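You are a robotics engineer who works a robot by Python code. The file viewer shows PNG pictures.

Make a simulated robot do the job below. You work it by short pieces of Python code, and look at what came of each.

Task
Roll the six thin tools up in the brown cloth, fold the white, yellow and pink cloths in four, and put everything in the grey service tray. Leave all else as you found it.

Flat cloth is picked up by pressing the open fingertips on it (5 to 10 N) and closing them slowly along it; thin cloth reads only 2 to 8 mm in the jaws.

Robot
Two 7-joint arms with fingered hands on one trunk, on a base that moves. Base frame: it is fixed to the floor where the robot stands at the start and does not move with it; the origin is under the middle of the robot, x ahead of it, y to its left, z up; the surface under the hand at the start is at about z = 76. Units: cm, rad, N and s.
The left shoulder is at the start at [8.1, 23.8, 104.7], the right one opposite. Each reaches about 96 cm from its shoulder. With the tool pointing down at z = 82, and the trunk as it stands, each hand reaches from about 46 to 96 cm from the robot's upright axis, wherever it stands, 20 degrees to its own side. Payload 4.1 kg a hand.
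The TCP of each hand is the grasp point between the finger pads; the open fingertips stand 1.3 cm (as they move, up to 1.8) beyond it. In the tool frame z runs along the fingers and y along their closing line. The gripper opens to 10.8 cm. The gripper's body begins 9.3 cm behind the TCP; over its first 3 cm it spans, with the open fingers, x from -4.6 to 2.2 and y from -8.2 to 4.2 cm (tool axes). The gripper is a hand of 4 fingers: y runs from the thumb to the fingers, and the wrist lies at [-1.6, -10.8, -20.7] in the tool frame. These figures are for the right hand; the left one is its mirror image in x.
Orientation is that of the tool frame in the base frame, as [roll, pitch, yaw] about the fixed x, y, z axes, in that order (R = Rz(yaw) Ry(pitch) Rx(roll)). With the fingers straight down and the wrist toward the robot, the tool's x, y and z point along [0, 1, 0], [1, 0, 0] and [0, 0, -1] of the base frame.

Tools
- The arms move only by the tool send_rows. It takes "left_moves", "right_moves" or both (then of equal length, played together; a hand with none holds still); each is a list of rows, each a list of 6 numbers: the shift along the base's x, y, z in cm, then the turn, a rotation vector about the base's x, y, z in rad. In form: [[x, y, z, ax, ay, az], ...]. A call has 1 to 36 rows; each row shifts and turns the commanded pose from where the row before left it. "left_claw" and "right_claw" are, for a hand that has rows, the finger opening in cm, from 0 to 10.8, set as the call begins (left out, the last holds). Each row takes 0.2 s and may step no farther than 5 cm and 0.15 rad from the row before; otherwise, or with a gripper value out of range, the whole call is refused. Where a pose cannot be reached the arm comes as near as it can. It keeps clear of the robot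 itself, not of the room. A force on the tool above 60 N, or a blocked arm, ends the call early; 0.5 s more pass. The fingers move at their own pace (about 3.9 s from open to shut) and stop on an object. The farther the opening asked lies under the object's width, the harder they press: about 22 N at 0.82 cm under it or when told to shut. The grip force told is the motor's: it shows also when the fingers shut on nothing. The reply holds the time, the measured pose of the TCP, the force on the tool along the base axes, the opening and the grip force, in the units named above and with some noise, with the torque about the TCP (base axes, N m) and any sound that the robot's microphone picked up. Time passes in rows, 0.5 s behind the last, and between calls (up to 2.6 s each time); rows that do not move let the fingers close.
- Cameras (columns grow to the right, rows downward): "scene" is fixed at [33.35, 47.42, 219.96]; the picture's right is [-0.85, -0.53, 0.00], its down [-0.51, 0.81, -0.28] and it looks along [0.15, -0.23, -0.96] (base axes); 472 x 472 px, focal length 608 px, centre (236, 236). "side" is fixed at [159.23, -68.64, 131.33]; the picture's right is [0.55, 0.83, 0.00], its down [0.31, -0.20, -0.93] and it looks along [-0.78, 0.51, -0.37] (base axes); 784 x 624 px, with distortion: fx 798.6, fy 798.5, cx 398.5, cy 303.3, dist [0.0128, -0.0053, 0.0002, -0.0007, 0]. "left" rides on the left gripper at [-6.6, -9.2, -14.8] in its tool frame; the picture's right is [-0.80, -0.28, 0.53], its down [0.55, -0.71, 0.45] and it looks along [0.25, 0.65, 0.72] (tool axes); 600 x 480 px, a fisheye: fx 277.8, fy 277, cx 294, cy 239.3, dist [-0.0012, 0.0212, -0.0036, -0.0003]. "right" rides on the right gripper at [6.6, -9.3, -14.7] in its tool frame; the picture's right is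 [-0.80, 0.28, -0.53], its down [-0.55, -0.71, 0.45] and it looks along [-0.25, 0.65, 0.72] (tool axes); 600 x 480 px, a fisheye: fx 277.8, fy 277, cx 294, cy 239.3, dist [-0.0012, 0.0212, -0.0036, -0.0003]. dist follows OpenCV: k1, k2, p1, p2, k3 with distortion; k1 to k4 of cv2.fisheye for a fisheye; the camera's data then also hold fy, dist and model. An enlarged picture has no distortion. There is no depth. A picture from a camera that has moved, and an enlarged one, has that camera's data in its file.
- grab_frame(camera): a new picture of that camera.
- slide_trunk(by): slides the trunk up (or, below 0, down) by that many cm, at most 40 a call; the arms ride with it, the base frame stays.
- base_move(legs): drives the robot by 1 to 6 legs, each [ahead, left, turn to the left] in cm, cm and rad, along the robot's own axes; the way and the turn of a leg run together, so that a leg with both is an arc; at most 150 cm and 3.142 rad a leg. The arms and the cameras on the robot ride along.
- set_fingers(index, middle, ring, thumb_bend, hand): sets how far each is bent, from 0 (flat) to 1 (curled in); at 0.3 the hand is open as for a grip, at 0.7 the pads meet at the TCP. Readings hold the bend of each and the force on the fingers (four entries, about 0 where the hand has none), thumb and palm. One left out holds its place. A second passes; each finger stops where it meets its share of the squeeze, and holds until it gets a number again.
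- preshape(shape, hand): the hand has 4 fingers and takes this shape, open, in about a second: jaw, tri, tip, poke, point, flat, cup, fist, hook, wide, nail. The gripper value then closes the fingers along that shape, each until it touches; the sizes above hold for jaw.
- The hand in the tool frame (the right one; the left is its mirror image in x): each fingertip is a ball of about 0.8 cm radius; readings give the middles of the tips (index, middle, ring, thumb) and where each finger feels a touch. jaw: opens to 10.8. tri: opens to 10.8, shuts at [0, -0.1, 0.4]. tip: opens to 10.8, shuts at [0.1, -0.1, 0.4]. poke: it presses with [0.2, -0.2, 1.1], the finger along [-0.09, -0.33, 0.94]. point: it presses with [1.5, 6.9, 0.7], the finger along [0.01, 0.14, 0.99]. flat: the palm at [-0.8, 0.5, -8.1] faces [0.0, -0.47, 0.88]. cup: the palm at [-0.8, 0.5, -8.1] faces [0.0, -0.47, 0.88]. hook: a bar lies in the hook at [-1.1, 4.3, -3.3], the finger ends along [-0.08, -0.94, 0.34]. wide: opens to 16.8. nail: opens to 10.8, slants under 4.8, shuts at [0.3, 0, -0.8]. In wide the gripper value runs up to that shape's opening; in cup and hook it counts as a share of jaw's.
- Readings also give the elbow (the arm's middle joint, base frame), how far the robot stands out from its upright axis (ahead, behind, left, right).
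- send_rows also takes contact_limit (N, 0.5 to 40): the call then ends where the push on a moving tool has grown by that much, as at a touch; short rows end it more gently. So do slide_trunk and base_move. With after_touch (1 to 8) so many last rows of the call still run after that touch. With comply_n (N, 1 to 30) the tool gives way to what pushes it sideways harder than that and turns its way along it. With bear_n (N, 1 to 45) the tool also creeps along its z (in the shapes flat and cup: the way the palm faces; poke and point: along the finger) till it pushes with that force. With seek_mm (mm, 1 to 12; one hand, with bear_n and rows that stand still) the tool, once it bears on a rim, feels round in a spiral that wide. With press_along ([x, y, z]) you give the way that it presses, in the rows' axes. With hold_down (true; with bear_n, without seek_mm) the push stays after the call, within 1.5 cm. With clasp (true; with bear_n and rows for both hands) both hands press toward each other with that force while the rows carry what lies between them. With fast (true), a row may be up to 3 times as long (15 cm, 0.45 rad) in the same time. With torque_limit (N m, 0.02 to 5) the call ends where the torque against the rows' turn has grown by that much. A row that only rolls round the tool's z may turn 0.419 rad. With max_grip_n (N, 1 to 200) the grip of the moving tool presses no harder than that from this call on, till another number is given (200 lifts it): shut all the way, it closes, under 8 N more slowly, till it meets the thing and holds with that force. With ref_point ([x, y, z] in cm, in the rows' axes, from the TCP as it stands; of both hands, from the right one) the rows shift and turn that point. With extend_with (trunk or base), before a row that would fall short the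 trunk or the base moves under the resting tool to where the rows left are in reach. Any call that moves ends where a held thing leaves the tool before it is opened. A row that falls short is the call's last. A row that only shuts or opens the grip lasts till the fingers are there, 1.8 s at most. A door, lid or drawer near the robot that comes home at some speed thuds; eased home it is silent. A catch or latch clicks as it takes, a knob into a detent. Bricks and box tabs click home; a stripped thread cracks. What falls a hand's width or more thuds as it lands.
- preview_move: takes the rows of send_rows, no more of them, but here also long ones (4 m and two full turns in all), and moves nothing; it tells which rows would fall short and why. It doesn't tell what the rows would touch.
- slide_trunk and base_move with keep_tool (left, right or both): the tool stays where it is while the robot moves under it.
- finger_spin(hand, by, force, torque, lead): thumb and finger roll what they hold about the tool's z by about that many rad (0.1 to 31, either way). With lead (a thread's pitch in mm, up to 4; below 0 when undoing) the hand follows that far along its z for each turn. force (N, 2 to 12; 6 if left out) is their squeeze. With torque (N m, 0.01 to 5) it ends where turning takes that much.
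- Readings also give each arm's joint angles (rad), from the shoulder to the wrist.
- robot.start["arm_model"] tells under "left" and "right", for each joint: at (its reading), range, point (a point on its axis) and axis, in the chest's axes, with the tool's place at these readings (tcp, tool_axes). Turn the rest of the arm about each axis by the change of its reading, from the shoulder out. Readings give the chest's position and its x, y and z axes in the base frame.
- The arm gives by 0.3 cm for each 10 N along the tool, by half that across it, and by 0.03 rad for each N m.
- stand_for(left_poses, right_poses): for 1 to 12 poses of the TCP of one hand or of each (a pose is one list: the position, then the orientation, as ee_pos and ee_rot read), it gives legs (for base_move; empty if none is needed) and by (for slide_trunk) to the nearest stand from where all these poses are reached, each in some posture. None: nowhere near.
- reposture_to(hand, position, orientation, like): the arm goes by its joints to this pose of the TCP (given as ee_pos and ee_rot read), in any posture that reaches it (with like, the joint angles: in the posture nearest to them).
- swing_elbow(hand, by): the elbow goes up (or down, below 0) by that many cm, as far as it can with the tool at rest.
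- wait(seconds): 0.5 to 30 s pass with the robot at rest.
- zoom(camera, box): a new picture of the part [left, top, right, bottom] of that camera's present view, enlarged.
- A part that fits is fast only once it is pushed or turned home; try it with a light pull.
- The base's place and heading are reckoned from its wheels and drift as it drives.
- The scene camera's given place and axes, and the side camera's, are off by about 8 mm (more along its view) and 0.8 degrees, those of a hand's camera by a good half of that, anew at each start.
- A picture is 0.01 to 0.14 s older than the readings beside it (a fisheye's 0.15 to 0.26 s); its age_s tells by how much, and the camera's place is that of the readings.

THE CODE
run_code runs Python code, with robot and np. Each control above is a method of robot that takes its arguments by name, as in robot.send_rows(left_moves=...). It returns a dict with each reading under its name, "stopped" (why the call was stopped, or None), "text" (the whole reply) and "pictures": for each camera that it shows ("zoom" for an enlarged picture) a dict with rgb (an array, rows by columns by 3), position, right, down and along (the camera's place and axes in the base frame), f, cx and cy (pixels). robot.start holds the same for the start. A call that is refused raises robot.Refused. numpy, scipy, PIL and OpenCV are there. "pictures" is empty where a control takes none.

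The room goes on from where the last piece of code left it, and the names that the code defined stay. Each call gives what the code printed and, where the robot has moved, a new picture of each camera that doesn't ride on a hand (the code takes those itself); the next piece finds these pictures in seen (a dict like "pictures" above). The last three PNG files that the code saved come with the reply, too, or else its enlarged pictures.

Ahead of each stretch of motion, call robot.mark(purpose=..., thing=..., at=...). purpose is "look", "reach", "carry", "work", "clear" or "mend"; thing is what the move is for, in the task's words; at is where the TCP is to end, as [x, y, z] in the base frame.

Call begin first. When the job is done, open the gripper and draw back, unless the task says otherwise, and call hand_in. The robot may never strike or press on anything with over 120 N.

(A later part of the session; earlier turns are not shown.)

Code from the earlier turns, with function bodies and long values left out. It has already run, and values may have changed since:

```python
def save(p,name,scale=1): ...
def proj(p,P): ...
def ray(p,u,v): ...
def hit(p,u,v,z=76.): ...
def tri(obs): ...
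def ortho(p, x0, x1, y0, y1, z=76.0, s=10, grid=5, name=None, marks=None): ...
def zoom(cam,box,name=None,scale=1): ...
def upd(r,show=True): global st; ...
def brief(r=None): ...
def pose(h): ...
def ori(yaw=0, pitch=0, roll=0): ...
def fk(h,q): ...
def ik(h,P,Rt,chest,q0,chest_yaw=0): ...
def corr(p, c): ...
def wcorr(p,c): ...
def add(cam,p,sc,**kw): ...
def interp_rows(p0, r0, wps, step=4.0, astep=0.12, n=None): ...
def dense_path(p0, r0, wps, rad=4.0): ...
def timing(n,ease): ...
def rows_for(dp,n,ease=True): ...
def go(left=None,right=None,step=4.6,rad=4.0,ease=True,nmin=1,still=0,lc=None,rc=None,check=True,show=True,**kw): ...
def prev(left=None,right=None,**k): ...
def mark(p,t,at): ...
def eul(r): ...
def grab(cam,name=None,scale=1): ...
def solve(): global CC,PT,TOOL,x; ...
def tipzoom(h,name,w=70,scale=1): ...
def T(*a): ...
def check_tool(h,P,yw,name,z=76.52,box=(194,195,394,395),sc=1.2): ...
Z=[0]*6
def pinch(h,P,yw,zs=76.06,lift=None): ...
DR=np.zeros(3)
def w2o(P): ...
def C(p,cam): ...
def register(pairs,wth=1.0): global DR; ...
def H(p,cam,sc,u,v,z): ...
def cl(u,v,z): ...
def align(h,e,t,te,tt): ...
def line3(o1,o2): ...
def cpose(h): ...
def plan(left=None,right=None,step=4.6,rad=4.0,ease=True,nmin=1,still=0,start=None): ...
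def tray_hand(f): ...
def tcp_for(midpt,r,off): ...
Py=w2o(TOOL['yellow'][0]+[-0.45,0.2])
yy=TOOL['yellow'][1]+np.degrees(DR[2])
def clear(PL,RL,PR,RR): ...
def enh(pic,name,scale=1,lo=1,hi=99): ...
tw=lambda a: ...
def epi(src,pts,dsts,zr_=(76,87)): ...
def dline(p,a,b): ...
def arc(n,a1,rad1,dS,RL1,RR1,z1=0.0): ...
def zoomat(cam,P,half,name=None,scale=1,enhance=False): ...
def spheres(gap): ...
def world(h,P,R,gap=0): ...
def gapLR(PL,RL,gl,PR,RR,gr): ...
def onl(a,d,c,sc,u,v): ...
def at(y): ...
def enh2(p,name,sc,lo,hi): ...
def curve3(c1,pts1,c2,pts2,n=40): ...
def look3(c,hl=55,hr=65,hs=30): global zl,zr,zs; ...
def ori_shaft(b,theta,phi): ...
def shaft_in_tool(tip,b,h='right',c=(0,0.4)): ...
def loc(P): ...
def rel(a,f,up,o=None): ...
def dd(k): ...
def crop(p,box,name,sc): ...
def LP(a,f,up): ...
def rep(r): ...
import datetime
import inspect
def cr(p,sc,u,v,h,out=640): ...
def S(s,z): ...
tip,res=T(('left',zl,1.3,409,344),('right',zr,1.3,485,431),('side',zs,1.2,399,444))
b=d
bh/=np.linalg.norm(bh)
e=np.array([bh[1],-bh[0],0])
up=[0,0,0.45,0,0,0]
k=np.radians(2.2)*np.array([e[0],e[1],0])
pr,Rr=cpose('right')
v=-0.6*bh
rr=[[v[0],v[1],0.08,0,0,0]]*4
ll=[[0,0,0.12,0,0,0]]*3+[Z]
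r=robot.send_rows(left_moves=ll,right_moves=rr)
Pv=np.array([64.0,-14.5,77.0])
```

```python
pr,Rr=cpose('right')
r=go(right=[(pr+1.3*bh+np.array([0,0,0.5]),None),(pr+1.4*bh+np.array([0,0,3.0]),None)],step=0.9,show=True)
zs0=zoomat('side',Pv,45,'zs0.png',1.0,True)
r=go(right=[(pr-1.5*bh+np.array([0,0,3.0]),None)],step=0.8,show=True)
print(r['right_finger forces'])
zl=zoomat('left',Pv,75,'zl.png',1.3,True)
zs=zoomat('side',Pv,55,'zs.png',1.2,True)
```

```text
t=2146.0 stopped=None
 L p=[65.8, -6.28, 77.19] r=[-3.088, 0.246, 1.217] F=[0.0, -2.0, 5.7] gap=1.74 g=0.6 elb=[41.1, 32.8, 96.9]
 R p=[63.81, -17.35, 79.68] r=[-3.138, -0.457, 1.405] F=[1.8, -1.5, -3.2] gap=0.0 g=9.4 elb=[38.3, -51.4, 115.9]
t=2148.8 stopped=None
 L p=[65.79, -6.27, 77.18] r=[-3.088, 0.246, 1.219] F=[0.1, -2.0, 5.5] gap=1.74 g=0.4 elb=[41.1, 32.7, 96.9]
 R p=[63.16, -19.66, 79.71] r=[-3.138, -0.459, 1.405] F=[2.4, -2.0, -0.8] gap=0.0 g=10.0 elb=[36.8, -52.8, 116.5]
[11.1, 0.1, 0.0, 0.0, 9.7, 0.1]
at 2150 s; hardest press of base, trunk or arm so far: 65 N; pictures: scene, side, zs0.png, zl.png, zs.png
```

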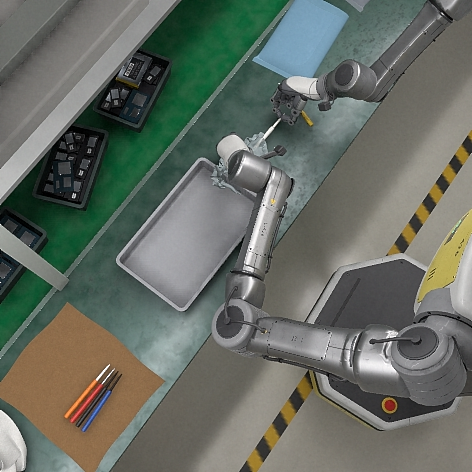

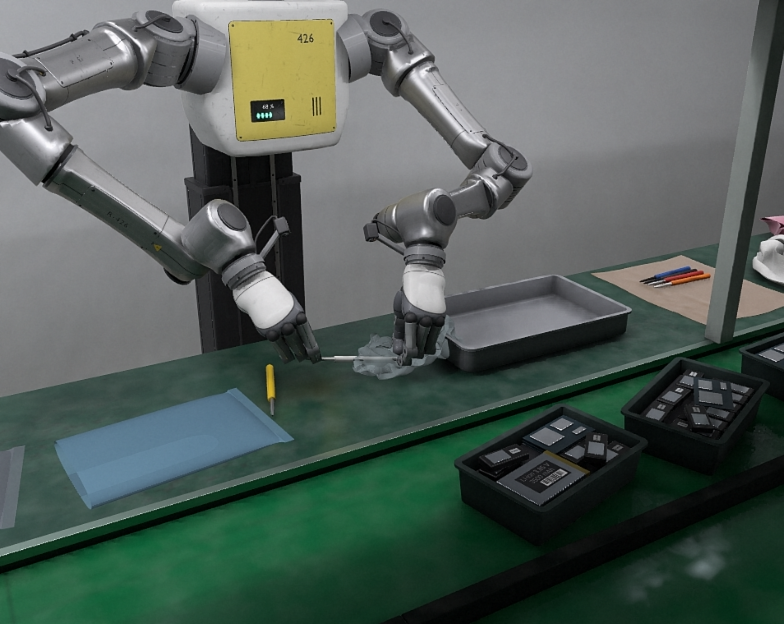

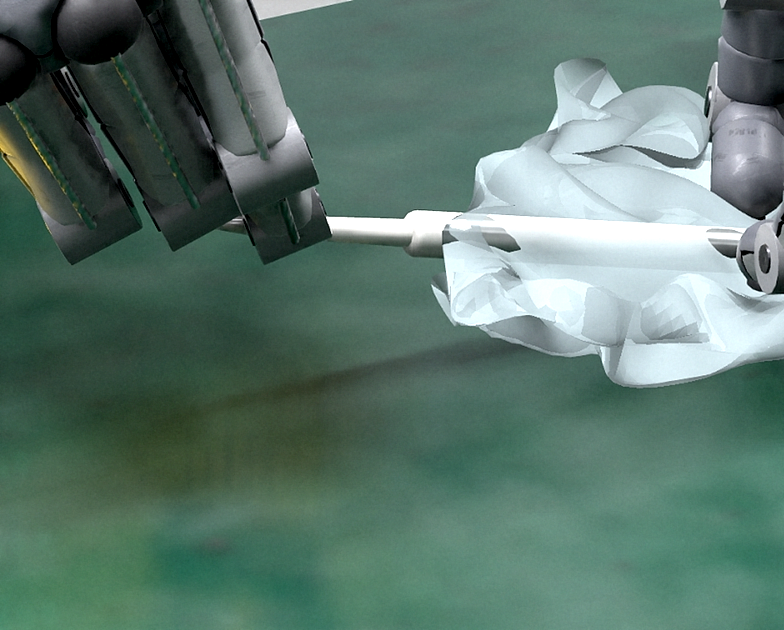

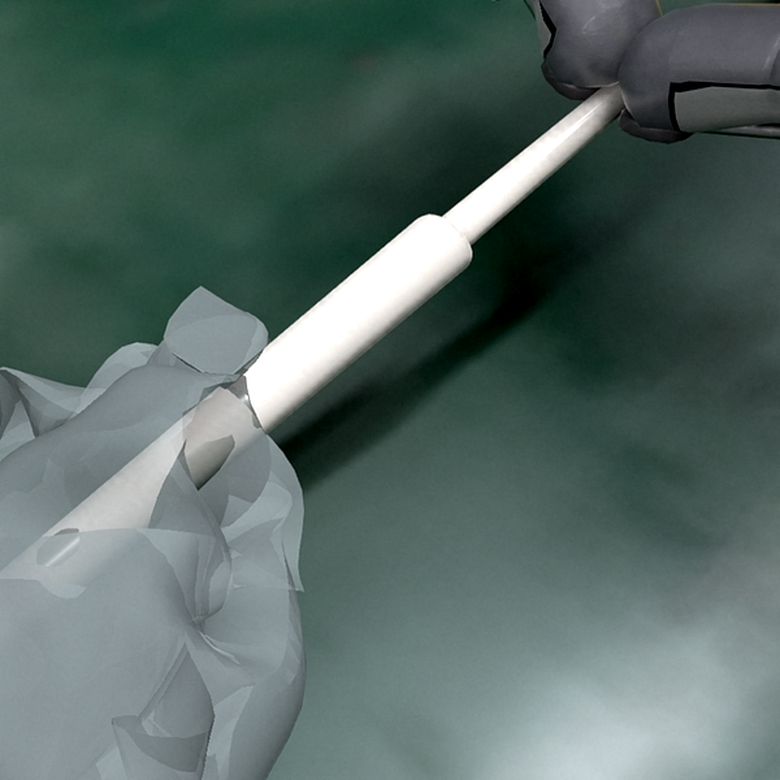

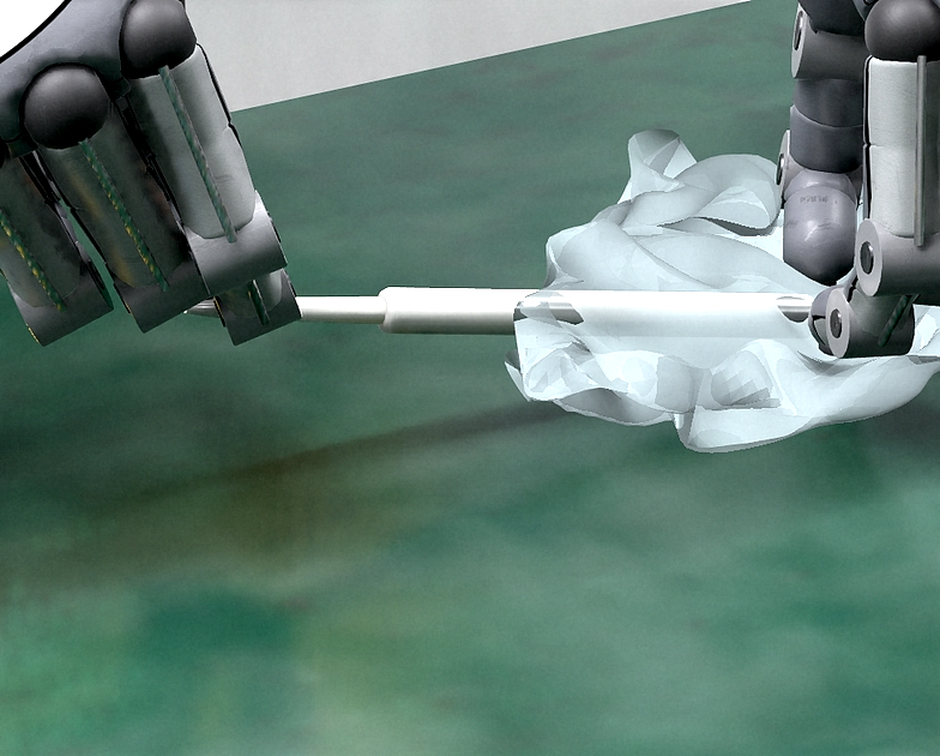

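```python
pr,Rr=cpose('right')
mark('carry','silver tool',pr-9*bh)
r=go(right=[(pr-9.0*bh+np.array([0,0,-0.4]),None)],step=1.3,show=True)
print(r['right_finger forces'])
pl,Rl=cpose('left')
mark('clear','grey sleeve',pl+np.array([0,0,5]))
r=go(left=[(pl+np.array([0,0,1.2]),None),(pl+np.array([-0.3,-1.0,5.5]),None)],step=1.2,lc=3.4,show=True)
Pv=np.array([63.5,-16,77.5])
zl=zoomat('left',Pv,130,'zl.png',1.4,True)
zr=zoomat('right',Pv+np.array([0,3,0]),130,'zr.png',1.4,True)
zs=zoomat('side',Pv,95,'zs.png',1.3,True)
```

```text
t=2151.9 stopped=None
 L p=[65.8, -6.26, 77.16] r=[-3.09, 0.246, 1.219] F=[0.0, -1.7, 5.5] gap=1.74 g=0.3 elb=[41.1, 32.8, 96.9]
 R p=[61.66, -28.56, 79.27] r=[-3.138, -0.459, 1.407] F=[1.7, -2.3, -1.5] gap=0.0 g=9.9 elb=[30.8, -57.0, 117.7]
[10.2, 0.1, 0.1, 0.0, 9.9, 0.0]
t=2153.6 stopped=None
 L p=[65.41, -7.21, 82.33] r=[-3.086, 0.247, 1.22] F=[1.3, -0.9, -0.4] gap=3.38 g=0.0 elb=[42.5, 32.6, 98.8]
 R p=[61.69, -28.54, 79.28] r=[-3.138, -0.459, 1.407] F=[1.9, -2.2, -1.4] gap=0.0 g=9.9 elb=[30.8, -57.0, 117.7]
at 2155 s; hardest press of base, trunk or arm so far: 65 N; pictures: scene, side, zl.png, zr.png, zs.png
```

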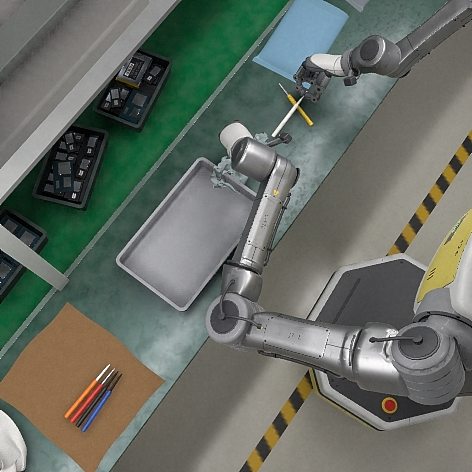

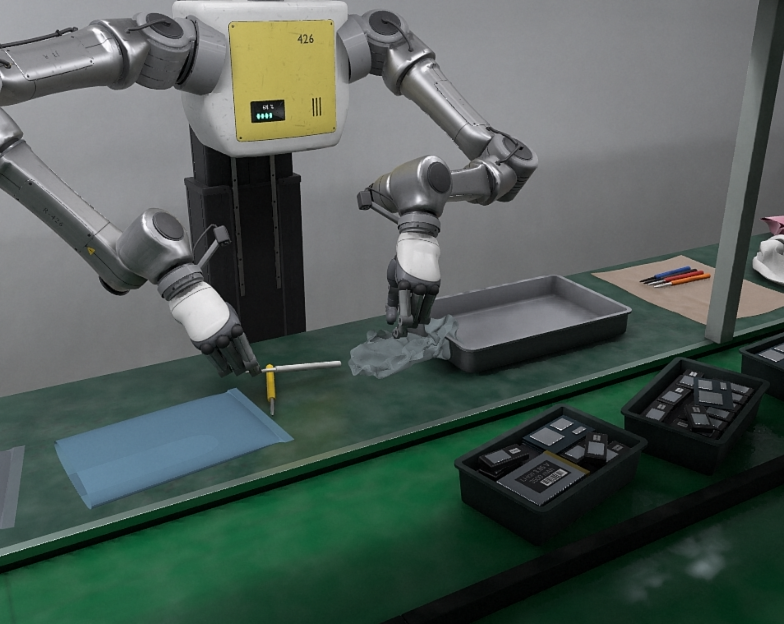

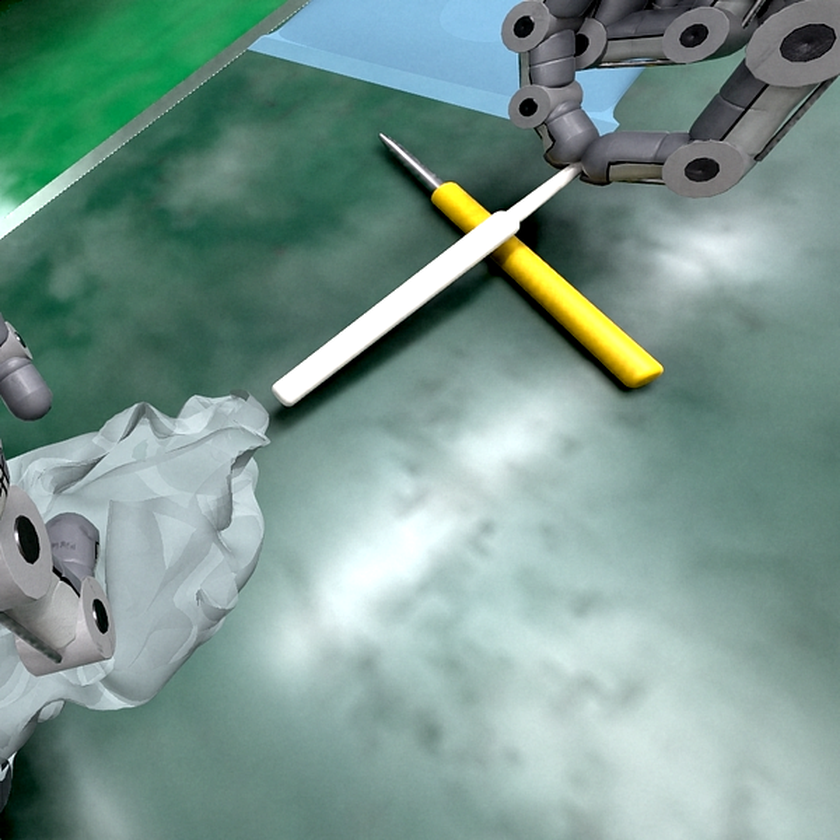

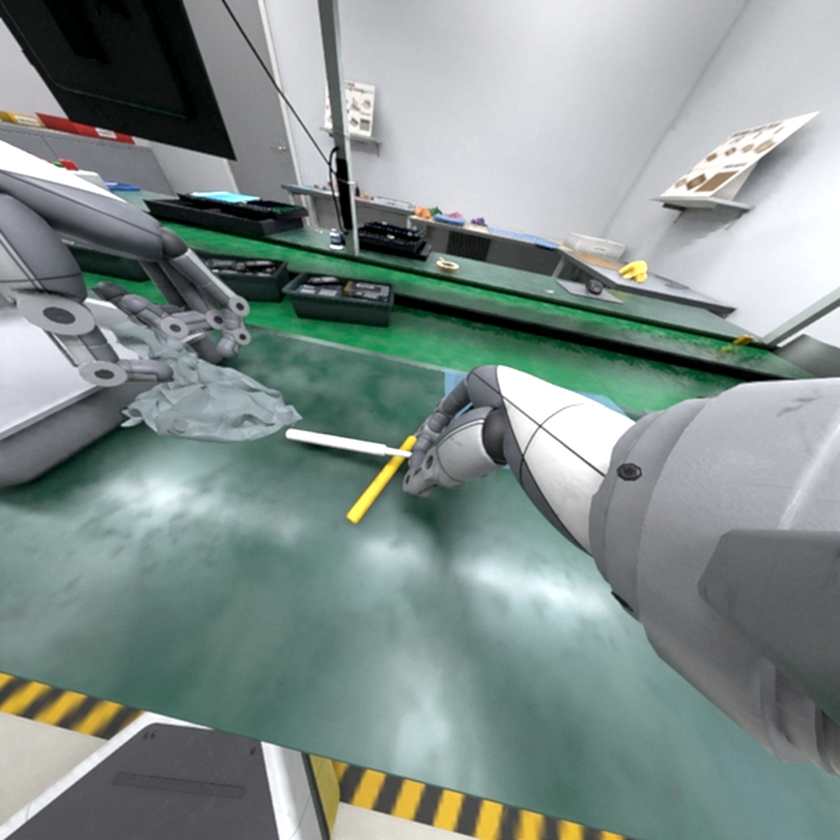

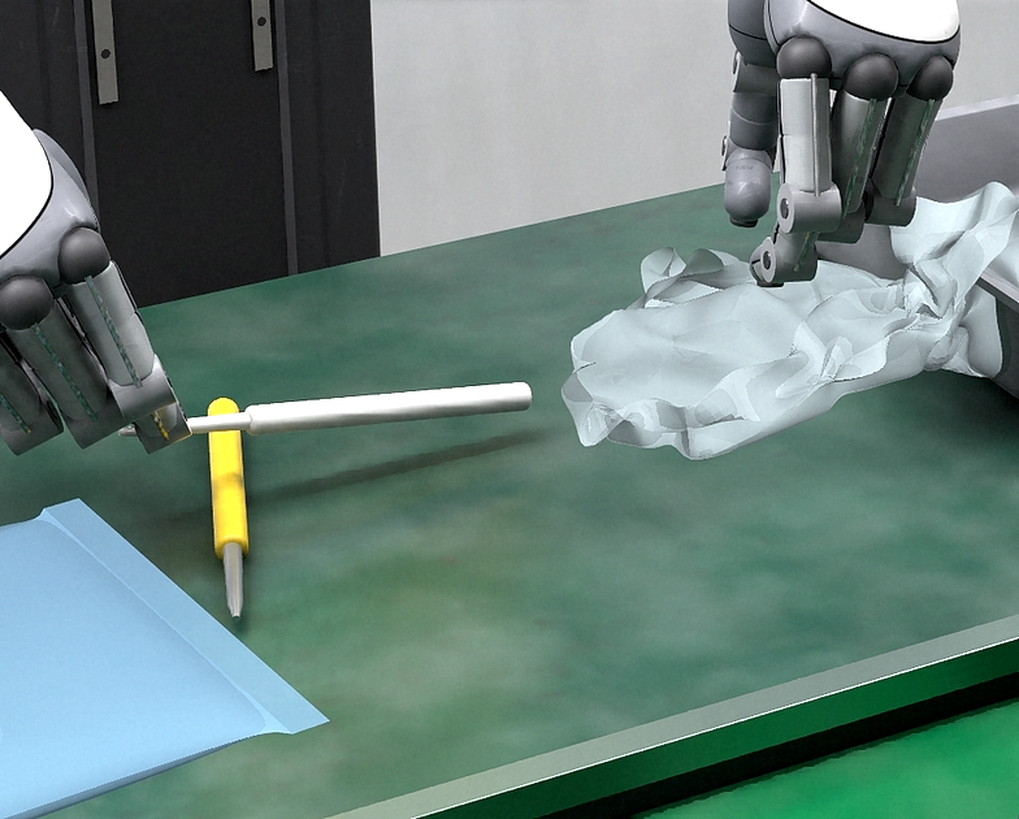

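```python
E_,res=T(('left',zl,1.4,279,396),('side',zs,1.3,530,395),('right',zr,1.4,287,434)); print('end',E_,res)
S_,res=T(('left',zl,1.4,511,219),('side',zs,1.3,249,420)); print('sh',S_,res)
b=(E_-S_)/np.linalg.norm(E_-S_); print(b,np.linalg.norm(E_-S_))
print('yellow',H(zl,'left',1.4,652,381,76.5),H(zl,'left',1.4,440,190,76.5),H(zl,'left',1.4,380,134,76.4),Py,yy)
o=ortho(C(seen['scene'],'scene'),48,88,-32,40,80.6,13,5,'o.png')
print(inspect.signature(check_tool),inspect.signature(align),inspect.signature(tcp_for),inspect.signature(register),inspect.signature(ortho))
```

```text
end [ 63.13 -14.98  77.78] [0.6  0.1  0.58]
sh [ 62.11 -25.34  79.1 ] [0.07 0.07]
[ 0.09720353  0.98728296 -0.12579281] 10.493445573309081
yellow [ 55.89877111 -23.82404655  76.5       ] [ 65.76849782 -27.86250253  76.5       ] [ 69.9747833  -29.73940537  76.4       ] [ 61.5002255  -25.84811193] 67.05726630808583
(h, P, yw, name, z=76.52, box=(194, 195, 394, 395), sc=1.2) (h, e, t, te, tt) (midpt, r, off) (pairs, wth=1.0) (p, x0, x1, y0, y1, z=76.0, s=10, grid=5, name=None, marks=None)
at 2155 s; hardest press of base, trunk or arm so far: 65 N; pictures: o.png
```

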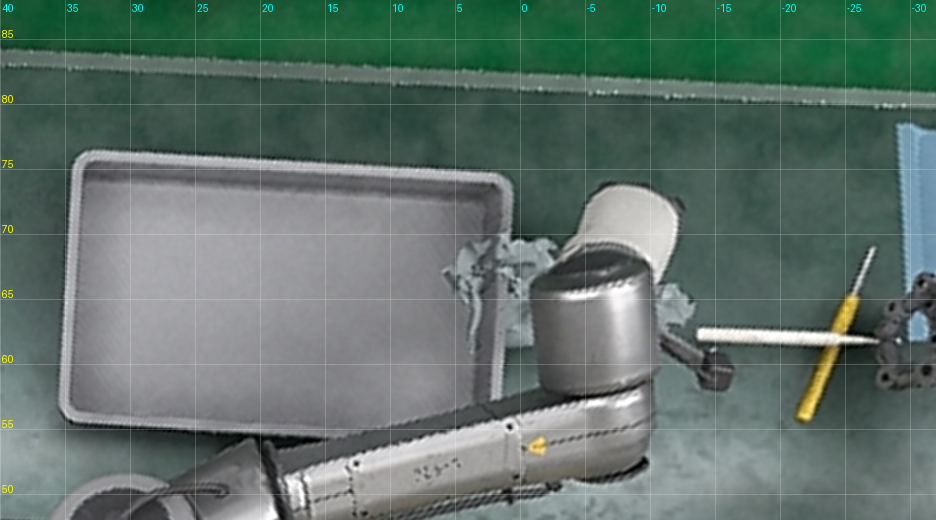

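```python
E_,res=T(('left',zl,1.4,279,396),('side',zs,1.3,530,395)); print('end',E_,res)
b=(E_-S_)/np.linalg.norm(E_-S_); print(b,np.linalg.norm(E_-S_))
bh=np.array([b[0],b[1],0]); bh/=np.linalg.norm(bh); e=np.array([bh[1],-bh[0],0])
dz=76.56-E_[2]; print(dz)
G=E_-5.6*b+np.array([0,0,dz]); print('grasp pt',G)
yw=-np.degrees(np.arctan2(bh[0],bh[1])); RL=ori(yw,0,-10)
PLg=G-RL.apply([-0.25,0.1,-0.5]); print(PLg,yw)
pr,Rr=cpose('right'); PRn=pr+np.array([0,0,dz])
print(gapLR(PLg,RL,2.4,PRn,Rr,0),gapLR(PLg,ori(yw,0,-14),2.4,PRn,Rr,0),gapLR(PLg+np.array([0,0,3]),ori(yw,0,-14),2.4,PRn,Rr,0))
```

```text
end [ 63.63 -15.2   77.98] [0.14 0.14]
[ 0.14736848  0.98310291 -0.1085873 ] 10.314281361297063
-1.4200000000000017
grasp pt [ 62.80473649 -20.70537628  77.1680889 ]
[ 62.72946841 -20.53293495  76.63227298] -8.525239396663483
(0.9, 15, 15) (1.9, 15, 15) (1.9, 15, 15)
at 2155 s; hardest press of base, trunk or arm so far: 65 N; pictures: none, as the robot has not moved
```

```python
RL=ori(yw,0,-14); PLg=G-RL.apply([-0.25,0.1,-0.5])
mark('reach','silver tool',PLg)
r=go(left=[(PLg+np.array([0.3,2.5,5.0]),RL),(PLg+np.array([0,0,2.2]),RL)],right=[(PRn,None)],step=2.6,lc=2.4)
zl=zoomat('left',G,90,'zl.png',1.3,True)
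zs=zoomat('side',G,65,'zs.png',1.3,True)
```

```text
t=2157.3 stopped=None
 L p=[62.68, -20.62, 78.81] r=[-3.138, 0.243, 1.418] F=[1.3, 0.7, 0.3] gap=2.39 g=0.1 elb=[41.0, 19.4, 95.6]
 R p=[61.71, -28.54, 77.9] r=[-3.138, -0.459, 1.407] F=[1.5, -2.8, -0.1] gap=0.0 g=10.0 elb=[30.9, -56.8, 116.4]
at 2158 s; hardest press of base, trunk or arm so far: 65 N; pictures: scene, side, zl.png, zs.png
```

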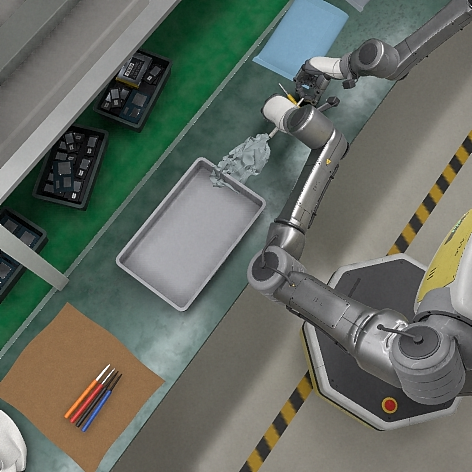

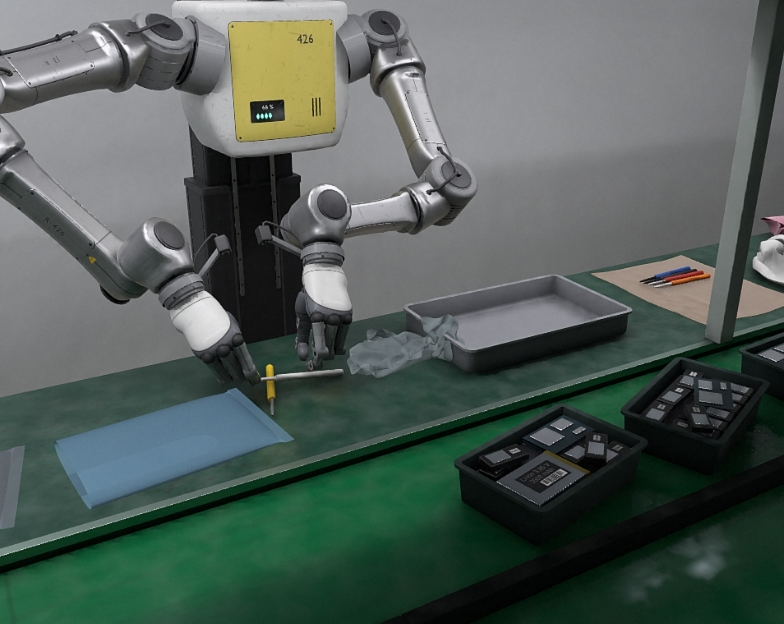

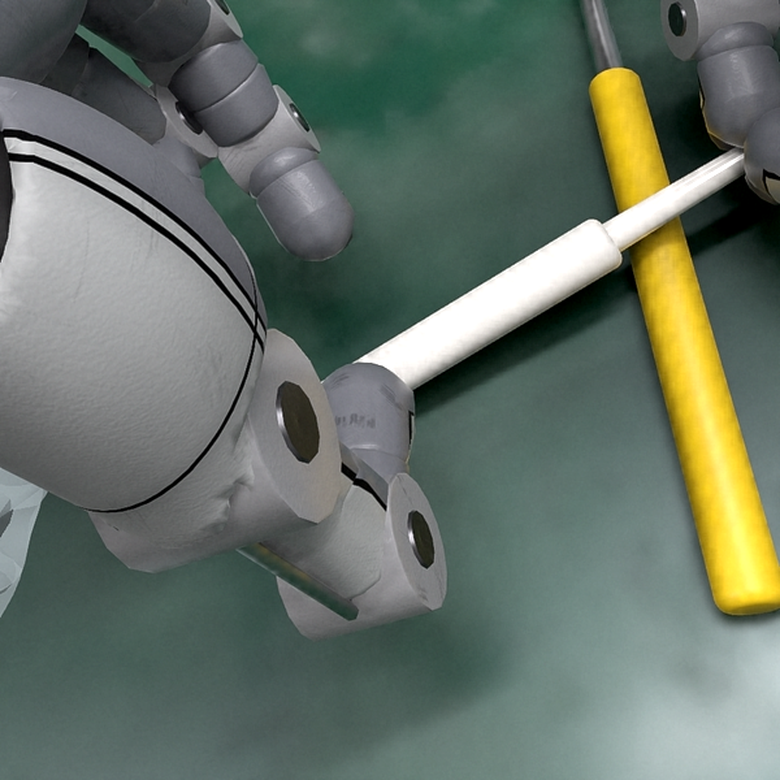

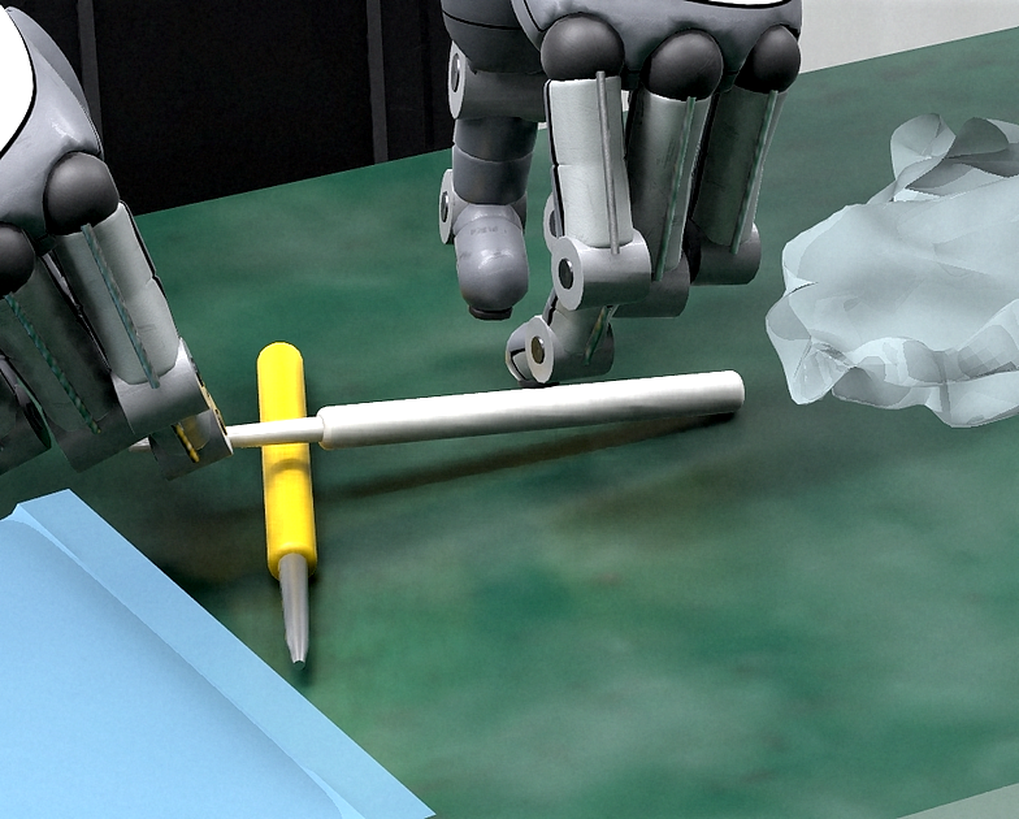

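```python
a,d=line3(('left',zl,1.3,(400,364),(735,163)),('side',zs,1.3,(735,390),(240,436)))
if d[1]<0: d=-d
S_=onl(a,d,C(zl,'left'),1.3,610,241); print(S_,d)
G=S_+4.8*d; PLg=G-RL.apply([-0.25,0.1,-0.58]); print(G,PLg)
r=go(left=[(PLg,RL)],step=1.0,show=False)
r=robot.send_rows(left_moves=[Z]*6,left_claw=0,max_grip_n=9); upd(r,True)
print(r['left_finger forces'],r.get('left_touch'))
if r['left_finger forces'][0]>2:
    pr,Rr=cpose('right'); pl,_=cpose('left')
    r=robot.send_rows(right_moves=[Z]*2,right_claw=2.4); upd(r,False)
    r=go(right=[(pr+np.array([-0.3,-2.0,2.5]),ori(-4,0,20))],left=[(pl+np.array([0,0.3,0.5]),None)],step=1.5,show=False)
    mark('carry','silver tool',[62,-2,92])
    r=go(right=[(np.array([61.3,-29.5,82.5]),ori(25,0,8))],left=[(pl+np.array([-1.0,4,7]),ori(-6,0,-10))],step=2.2)
    print(r['left_finger forces'])
zs=zoomat('side',G+np.array([0,0,3]),85,'zs.png',1.3,True)
```

```text
plane angle 89.0
[ 62.02178263 -25.39637671  77.63489004] [ 0.08235395  0.98761039 -0.13357973]
[ 62.41708157 -20.65584684  76.99370734] [ 62.33334593 -20.53989299  76.37045534]
t=2161.7 stopped=None
 L p=[62.35, -20.47, 76.38] r=[-3.138, 0.244, 1.428] F=[1.1, 2.2, 0.7] gap=0.56 g=9.2 elb=[40.0, 19.4, 94.5]
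 R p=[61.7, -28.54, 77.89] r=[-3.138, -0.459, 1.407] F=[1.0, -5.0, -0.2] gap=0.0 g=22.1 elb=[30.9, -56.8, 116.4]
[7.5, 0.0, 0.1, 0.1, 6.9, 0.0] [[-0.42, 0.58, -0.8], None, None, [-0.08, -0.43, -0.85]]
t=2167.3 stopped=None
 L p=[61.4, -16.5, 83.33] r=[3.134, 0.171, 1.463] F=[0.0, 0.6, 0.2] gap=0.55 g=9.2 elb=[42.1, 22.1, 96.6]
 R p=[61.36, -29.38, 82.51] r=[3.14, -0.141, 2.009] F=[1.8, -3.0, -1.1] gap=2.43 g=0.0 elb=[34.31, -54.5, 125.7]
[7.3, 0.0, 0.0, 0.1, 7.3, 0.0]
at 2167 s; hardest press of base, trunk or arm so far: 65 N; pictures: scene, side, zs.png
```

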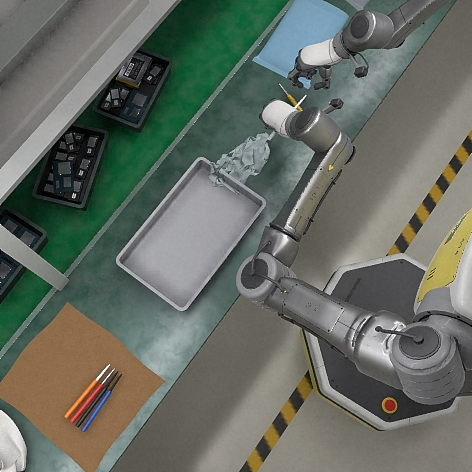

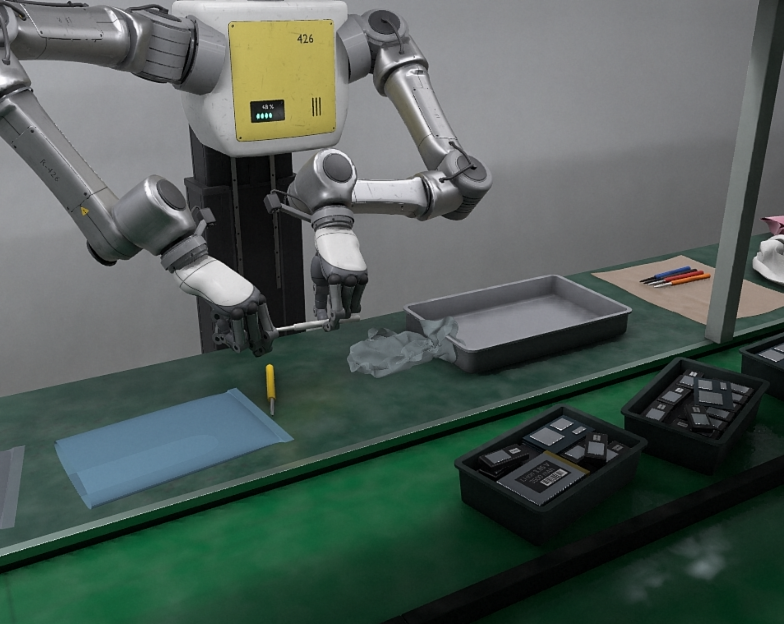

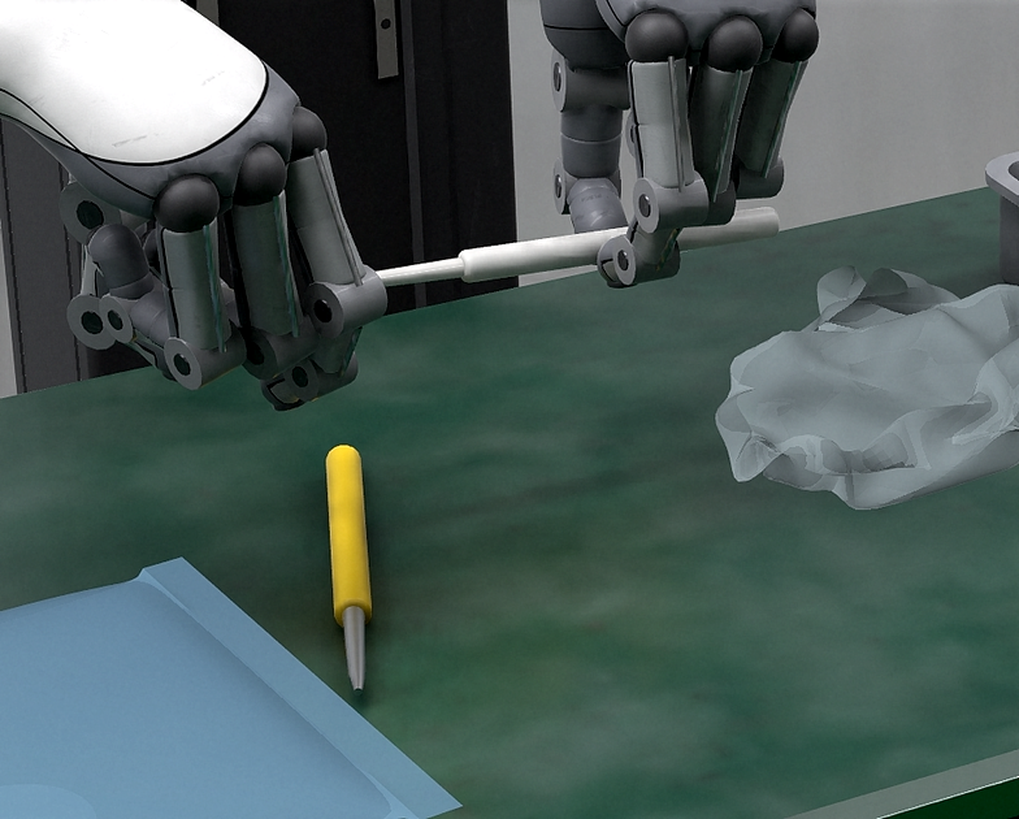

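```python
RY=ori(yy,0,0)
Pg=np.array([Py[0],Py[1],76.1])-RY.apply([0.25,0.0,0]); Pg[2]=76.1
mark('reach','yellow tool',Pg)
pl,_=cpose('left')
r=go(left=[(pl+np.array([0,6,4]),None),(np.array([58,12,90.]),ori(-4,0,-8))],right=[(np.array([61.3,-29.3,82.0]),ori(40,0,4)),(Pg+np.array([0,0,2.4]),RY)],step=3.6)
zr=zoomat('right',Pg,90,'zr.png',1.3,True)
A=H(zr,'right',1.3,390,390,76.5)
c=C(zr,'right')
print([np.round(proj(c,np.array(p))*1.3) for p in ([56.05,-23.8,76.5],[65.7,-27.8,76.5],[Py[0],Py[1],76.5])])
```

```text
t=2169.8 stopped=None
 L p=[57.99, 12.09, 90.01] r=[-3.138, 0.147, 1.507] F=[0.2, -0.6, 2.1] gap=0.54 g=9.0 elb=[34.6, 47.2, 99.6]
 R p=[61.76, -26.0, 78.49] r=[-3.14, -0.003, 2.742] F=[2.1, -1.6, 0.8] gap=2.43 g=0.0 elb=[37.7, -52.3, 120.3]
[array([140., 184.]), array([593., 457.]), array([411., 337.])]
at 2170 s; hardest press of base, trunk or arm so far: 65 N; pictures: scene, side, zr.png
```

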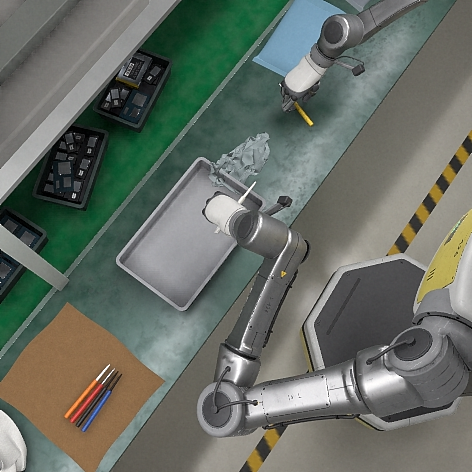

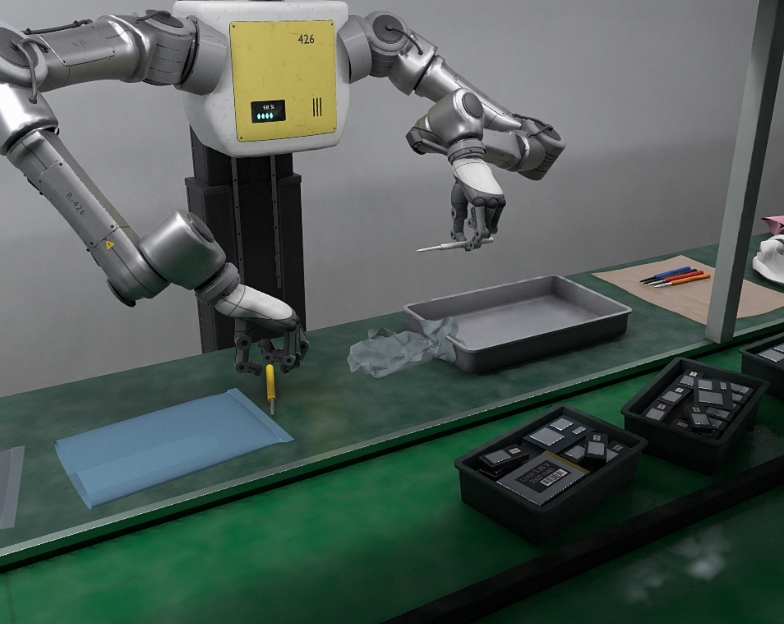

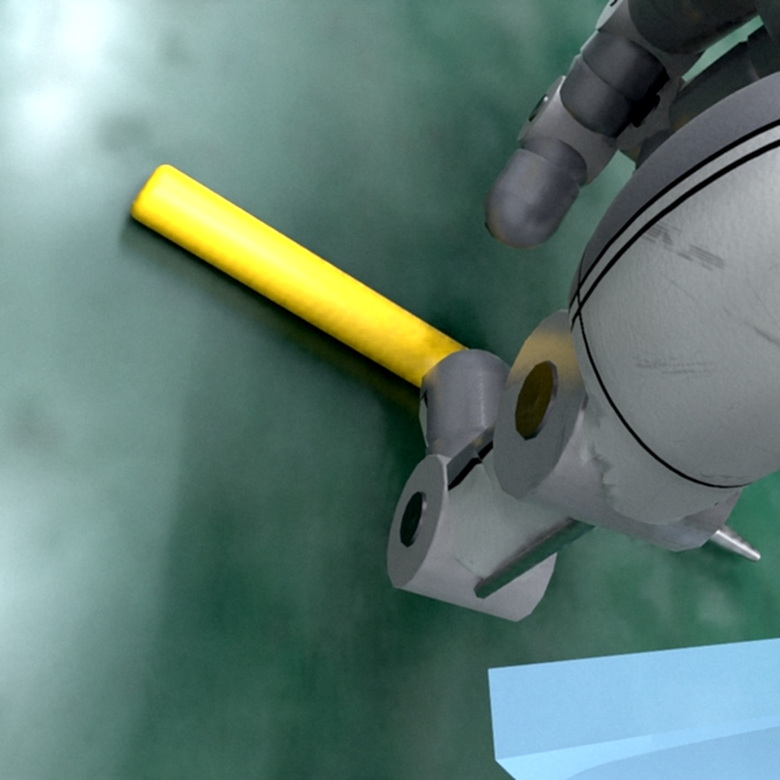

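```python
Pg2=Pg-0.18*RY.apply([0,1,0]); Pg2[2]=76.4
r=go(right=[(Pg2,RY)],step=1.2,show=False)
r=robot.send_rows(right_moves=[Z]*3,bear_n=3); upd(r,False)
r=robot.send_rows(right_moves=[Z]*6,right_claw=0,max_grip_n=8,bear_n=3); upd(r,True)
print(r['right_finger forces'],r.get('right_touch'))
if r['right_finger forces'][0]>2:
    pr,_=cpose('right')
    mark('carry','yellow tool',[57,57,77.3])
    r=go(right=[(pr+np.array([0,0,2.4]),None),(np.array([59,-18,87.]),ori(30,0,0)),(np.array([57,-10,89.]),ori(-10,0,4))],step=3.2)
    print(r['right_finger forces'])
zs=zoomat('side',np.array([57.5,1,89]),150,'zs.png',1.5,True)
```

```text
t=2174.8 stopped=None
 L p=[57.99, 12.04, 90.02] r=[-3.138, 0.145, 1.507] F=[0.5, -0.7, 0.9] gap=0.54 g=8.9 elb=[34.6, 47.1, 99.6]
 R p=[61.65, -26.09, 76.06] r=[3.135, 0.0, 2.74] F=[2.3, -1.9, 2.4] gap=0.6 g=4.9 elb=[37.6, -52.3, 118.1]
[6.1, 0.1, 0.1, 0.0, 5.0, 0.0] [[0.38, 0.58, -0.41], None, None, [0.17, -0.59, -0.61]]
t=2178.5 stopped=None
 L p=[57.99, 12.11, 90.01] r=[-3.138, 0.147, 1.507] F=[0.2, 0.1, 0.5] gap=0.54 g=9.4 elb=[34.6, 47.1, 99.6]
 R p=[56.96, -10.01, 88.92] r=[-3.136, -0.066, 1.398] F=[2.0, -1.3, -0.9] gap=0.42 g=8.0 elb=[46.7, -39.6, 128.5]
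[6.6, 0.0, 0.0, 0.1, 7.2, 0.0]
at 2179 s; hardest press of base, trunk or arm so far: 65 N; pictures: scene, side, zs.png
```

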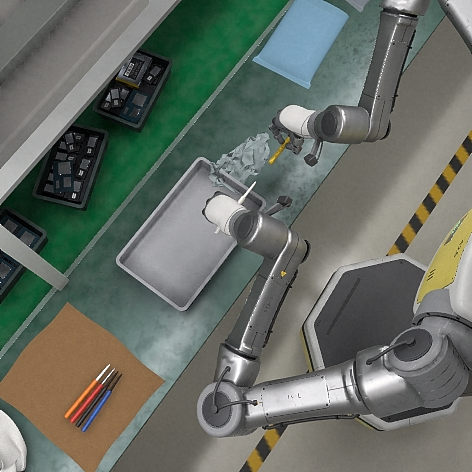

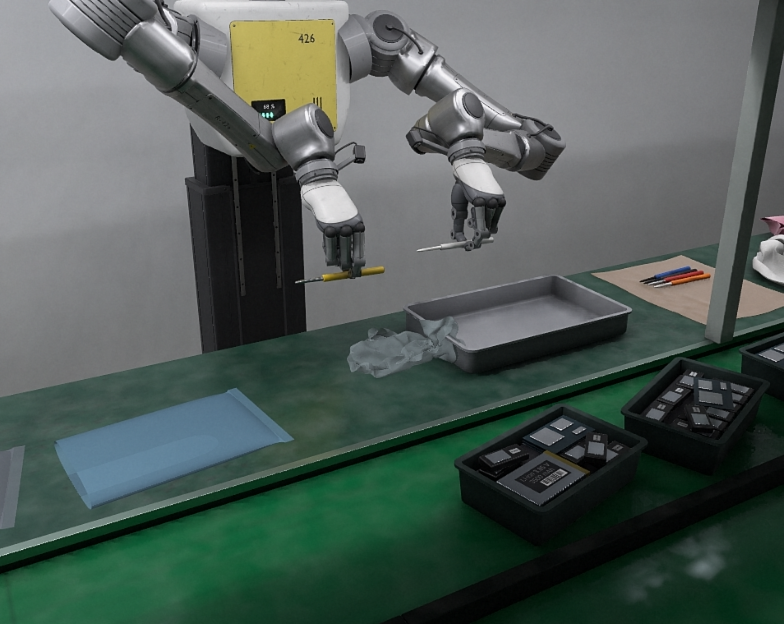

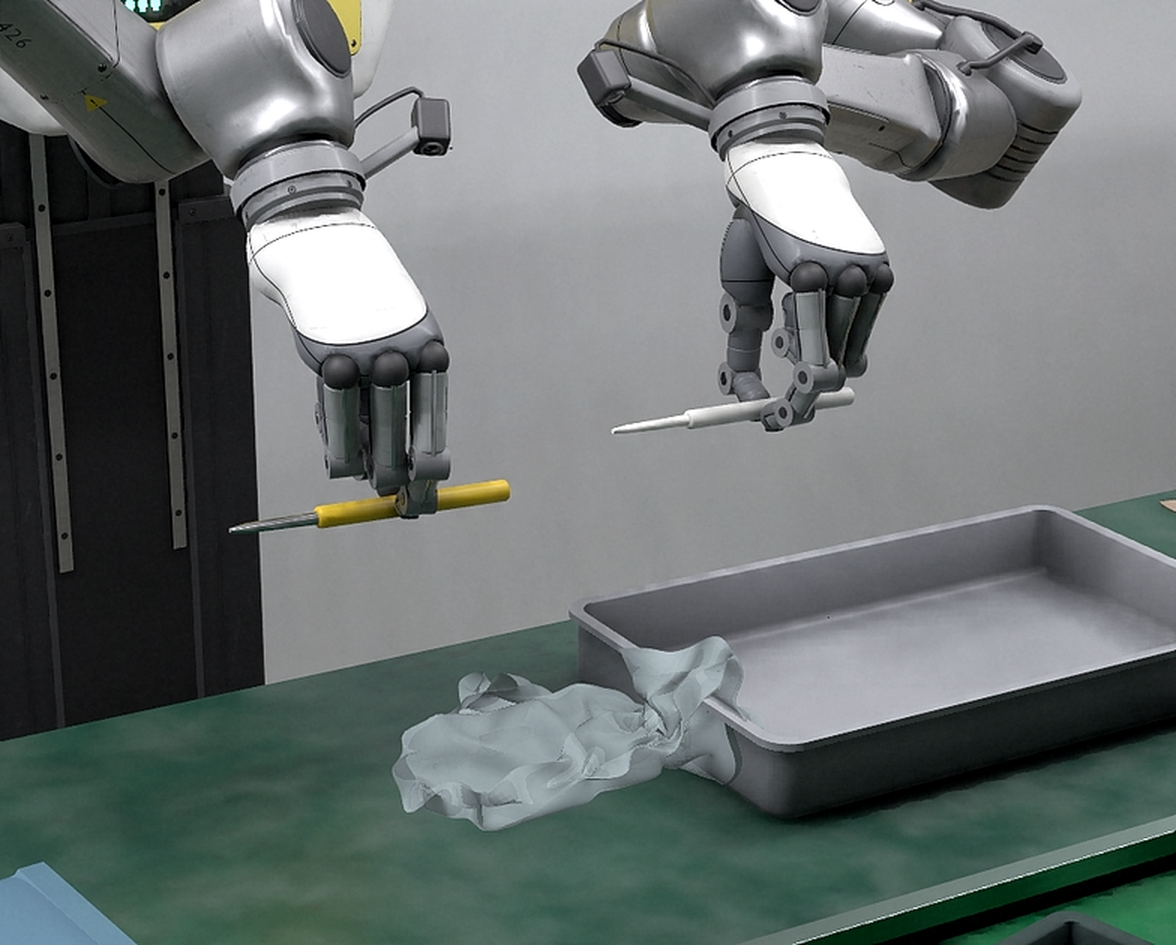

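```python
pl,Rl=pose('left'); pr,Rr=pose('right')
zl=zoomat('left',pl+np.array([0,-3,0]),115,'zl.png',1.3,True)
zr=zoomat('right',pr+np.array([0,-1,0]),115,'zr.png',1.3,True)
zc=zoom('scene',[190,110,320,250],'zc.png',1.5)
print(DR, cl(6.3,1.2,77.25), cl(4.8,1.2,77.25))
```

```text
[-0.25206808  0.63153352  0.0085559 ] [58.51320712 63.7012001  77.25      ] [57.01725419 63.81131283 77.25      ]
at 2179 s; hardest press of base, trunk or arm so far: 65 N; pictures: zl.png, zr.png, zc.png
```

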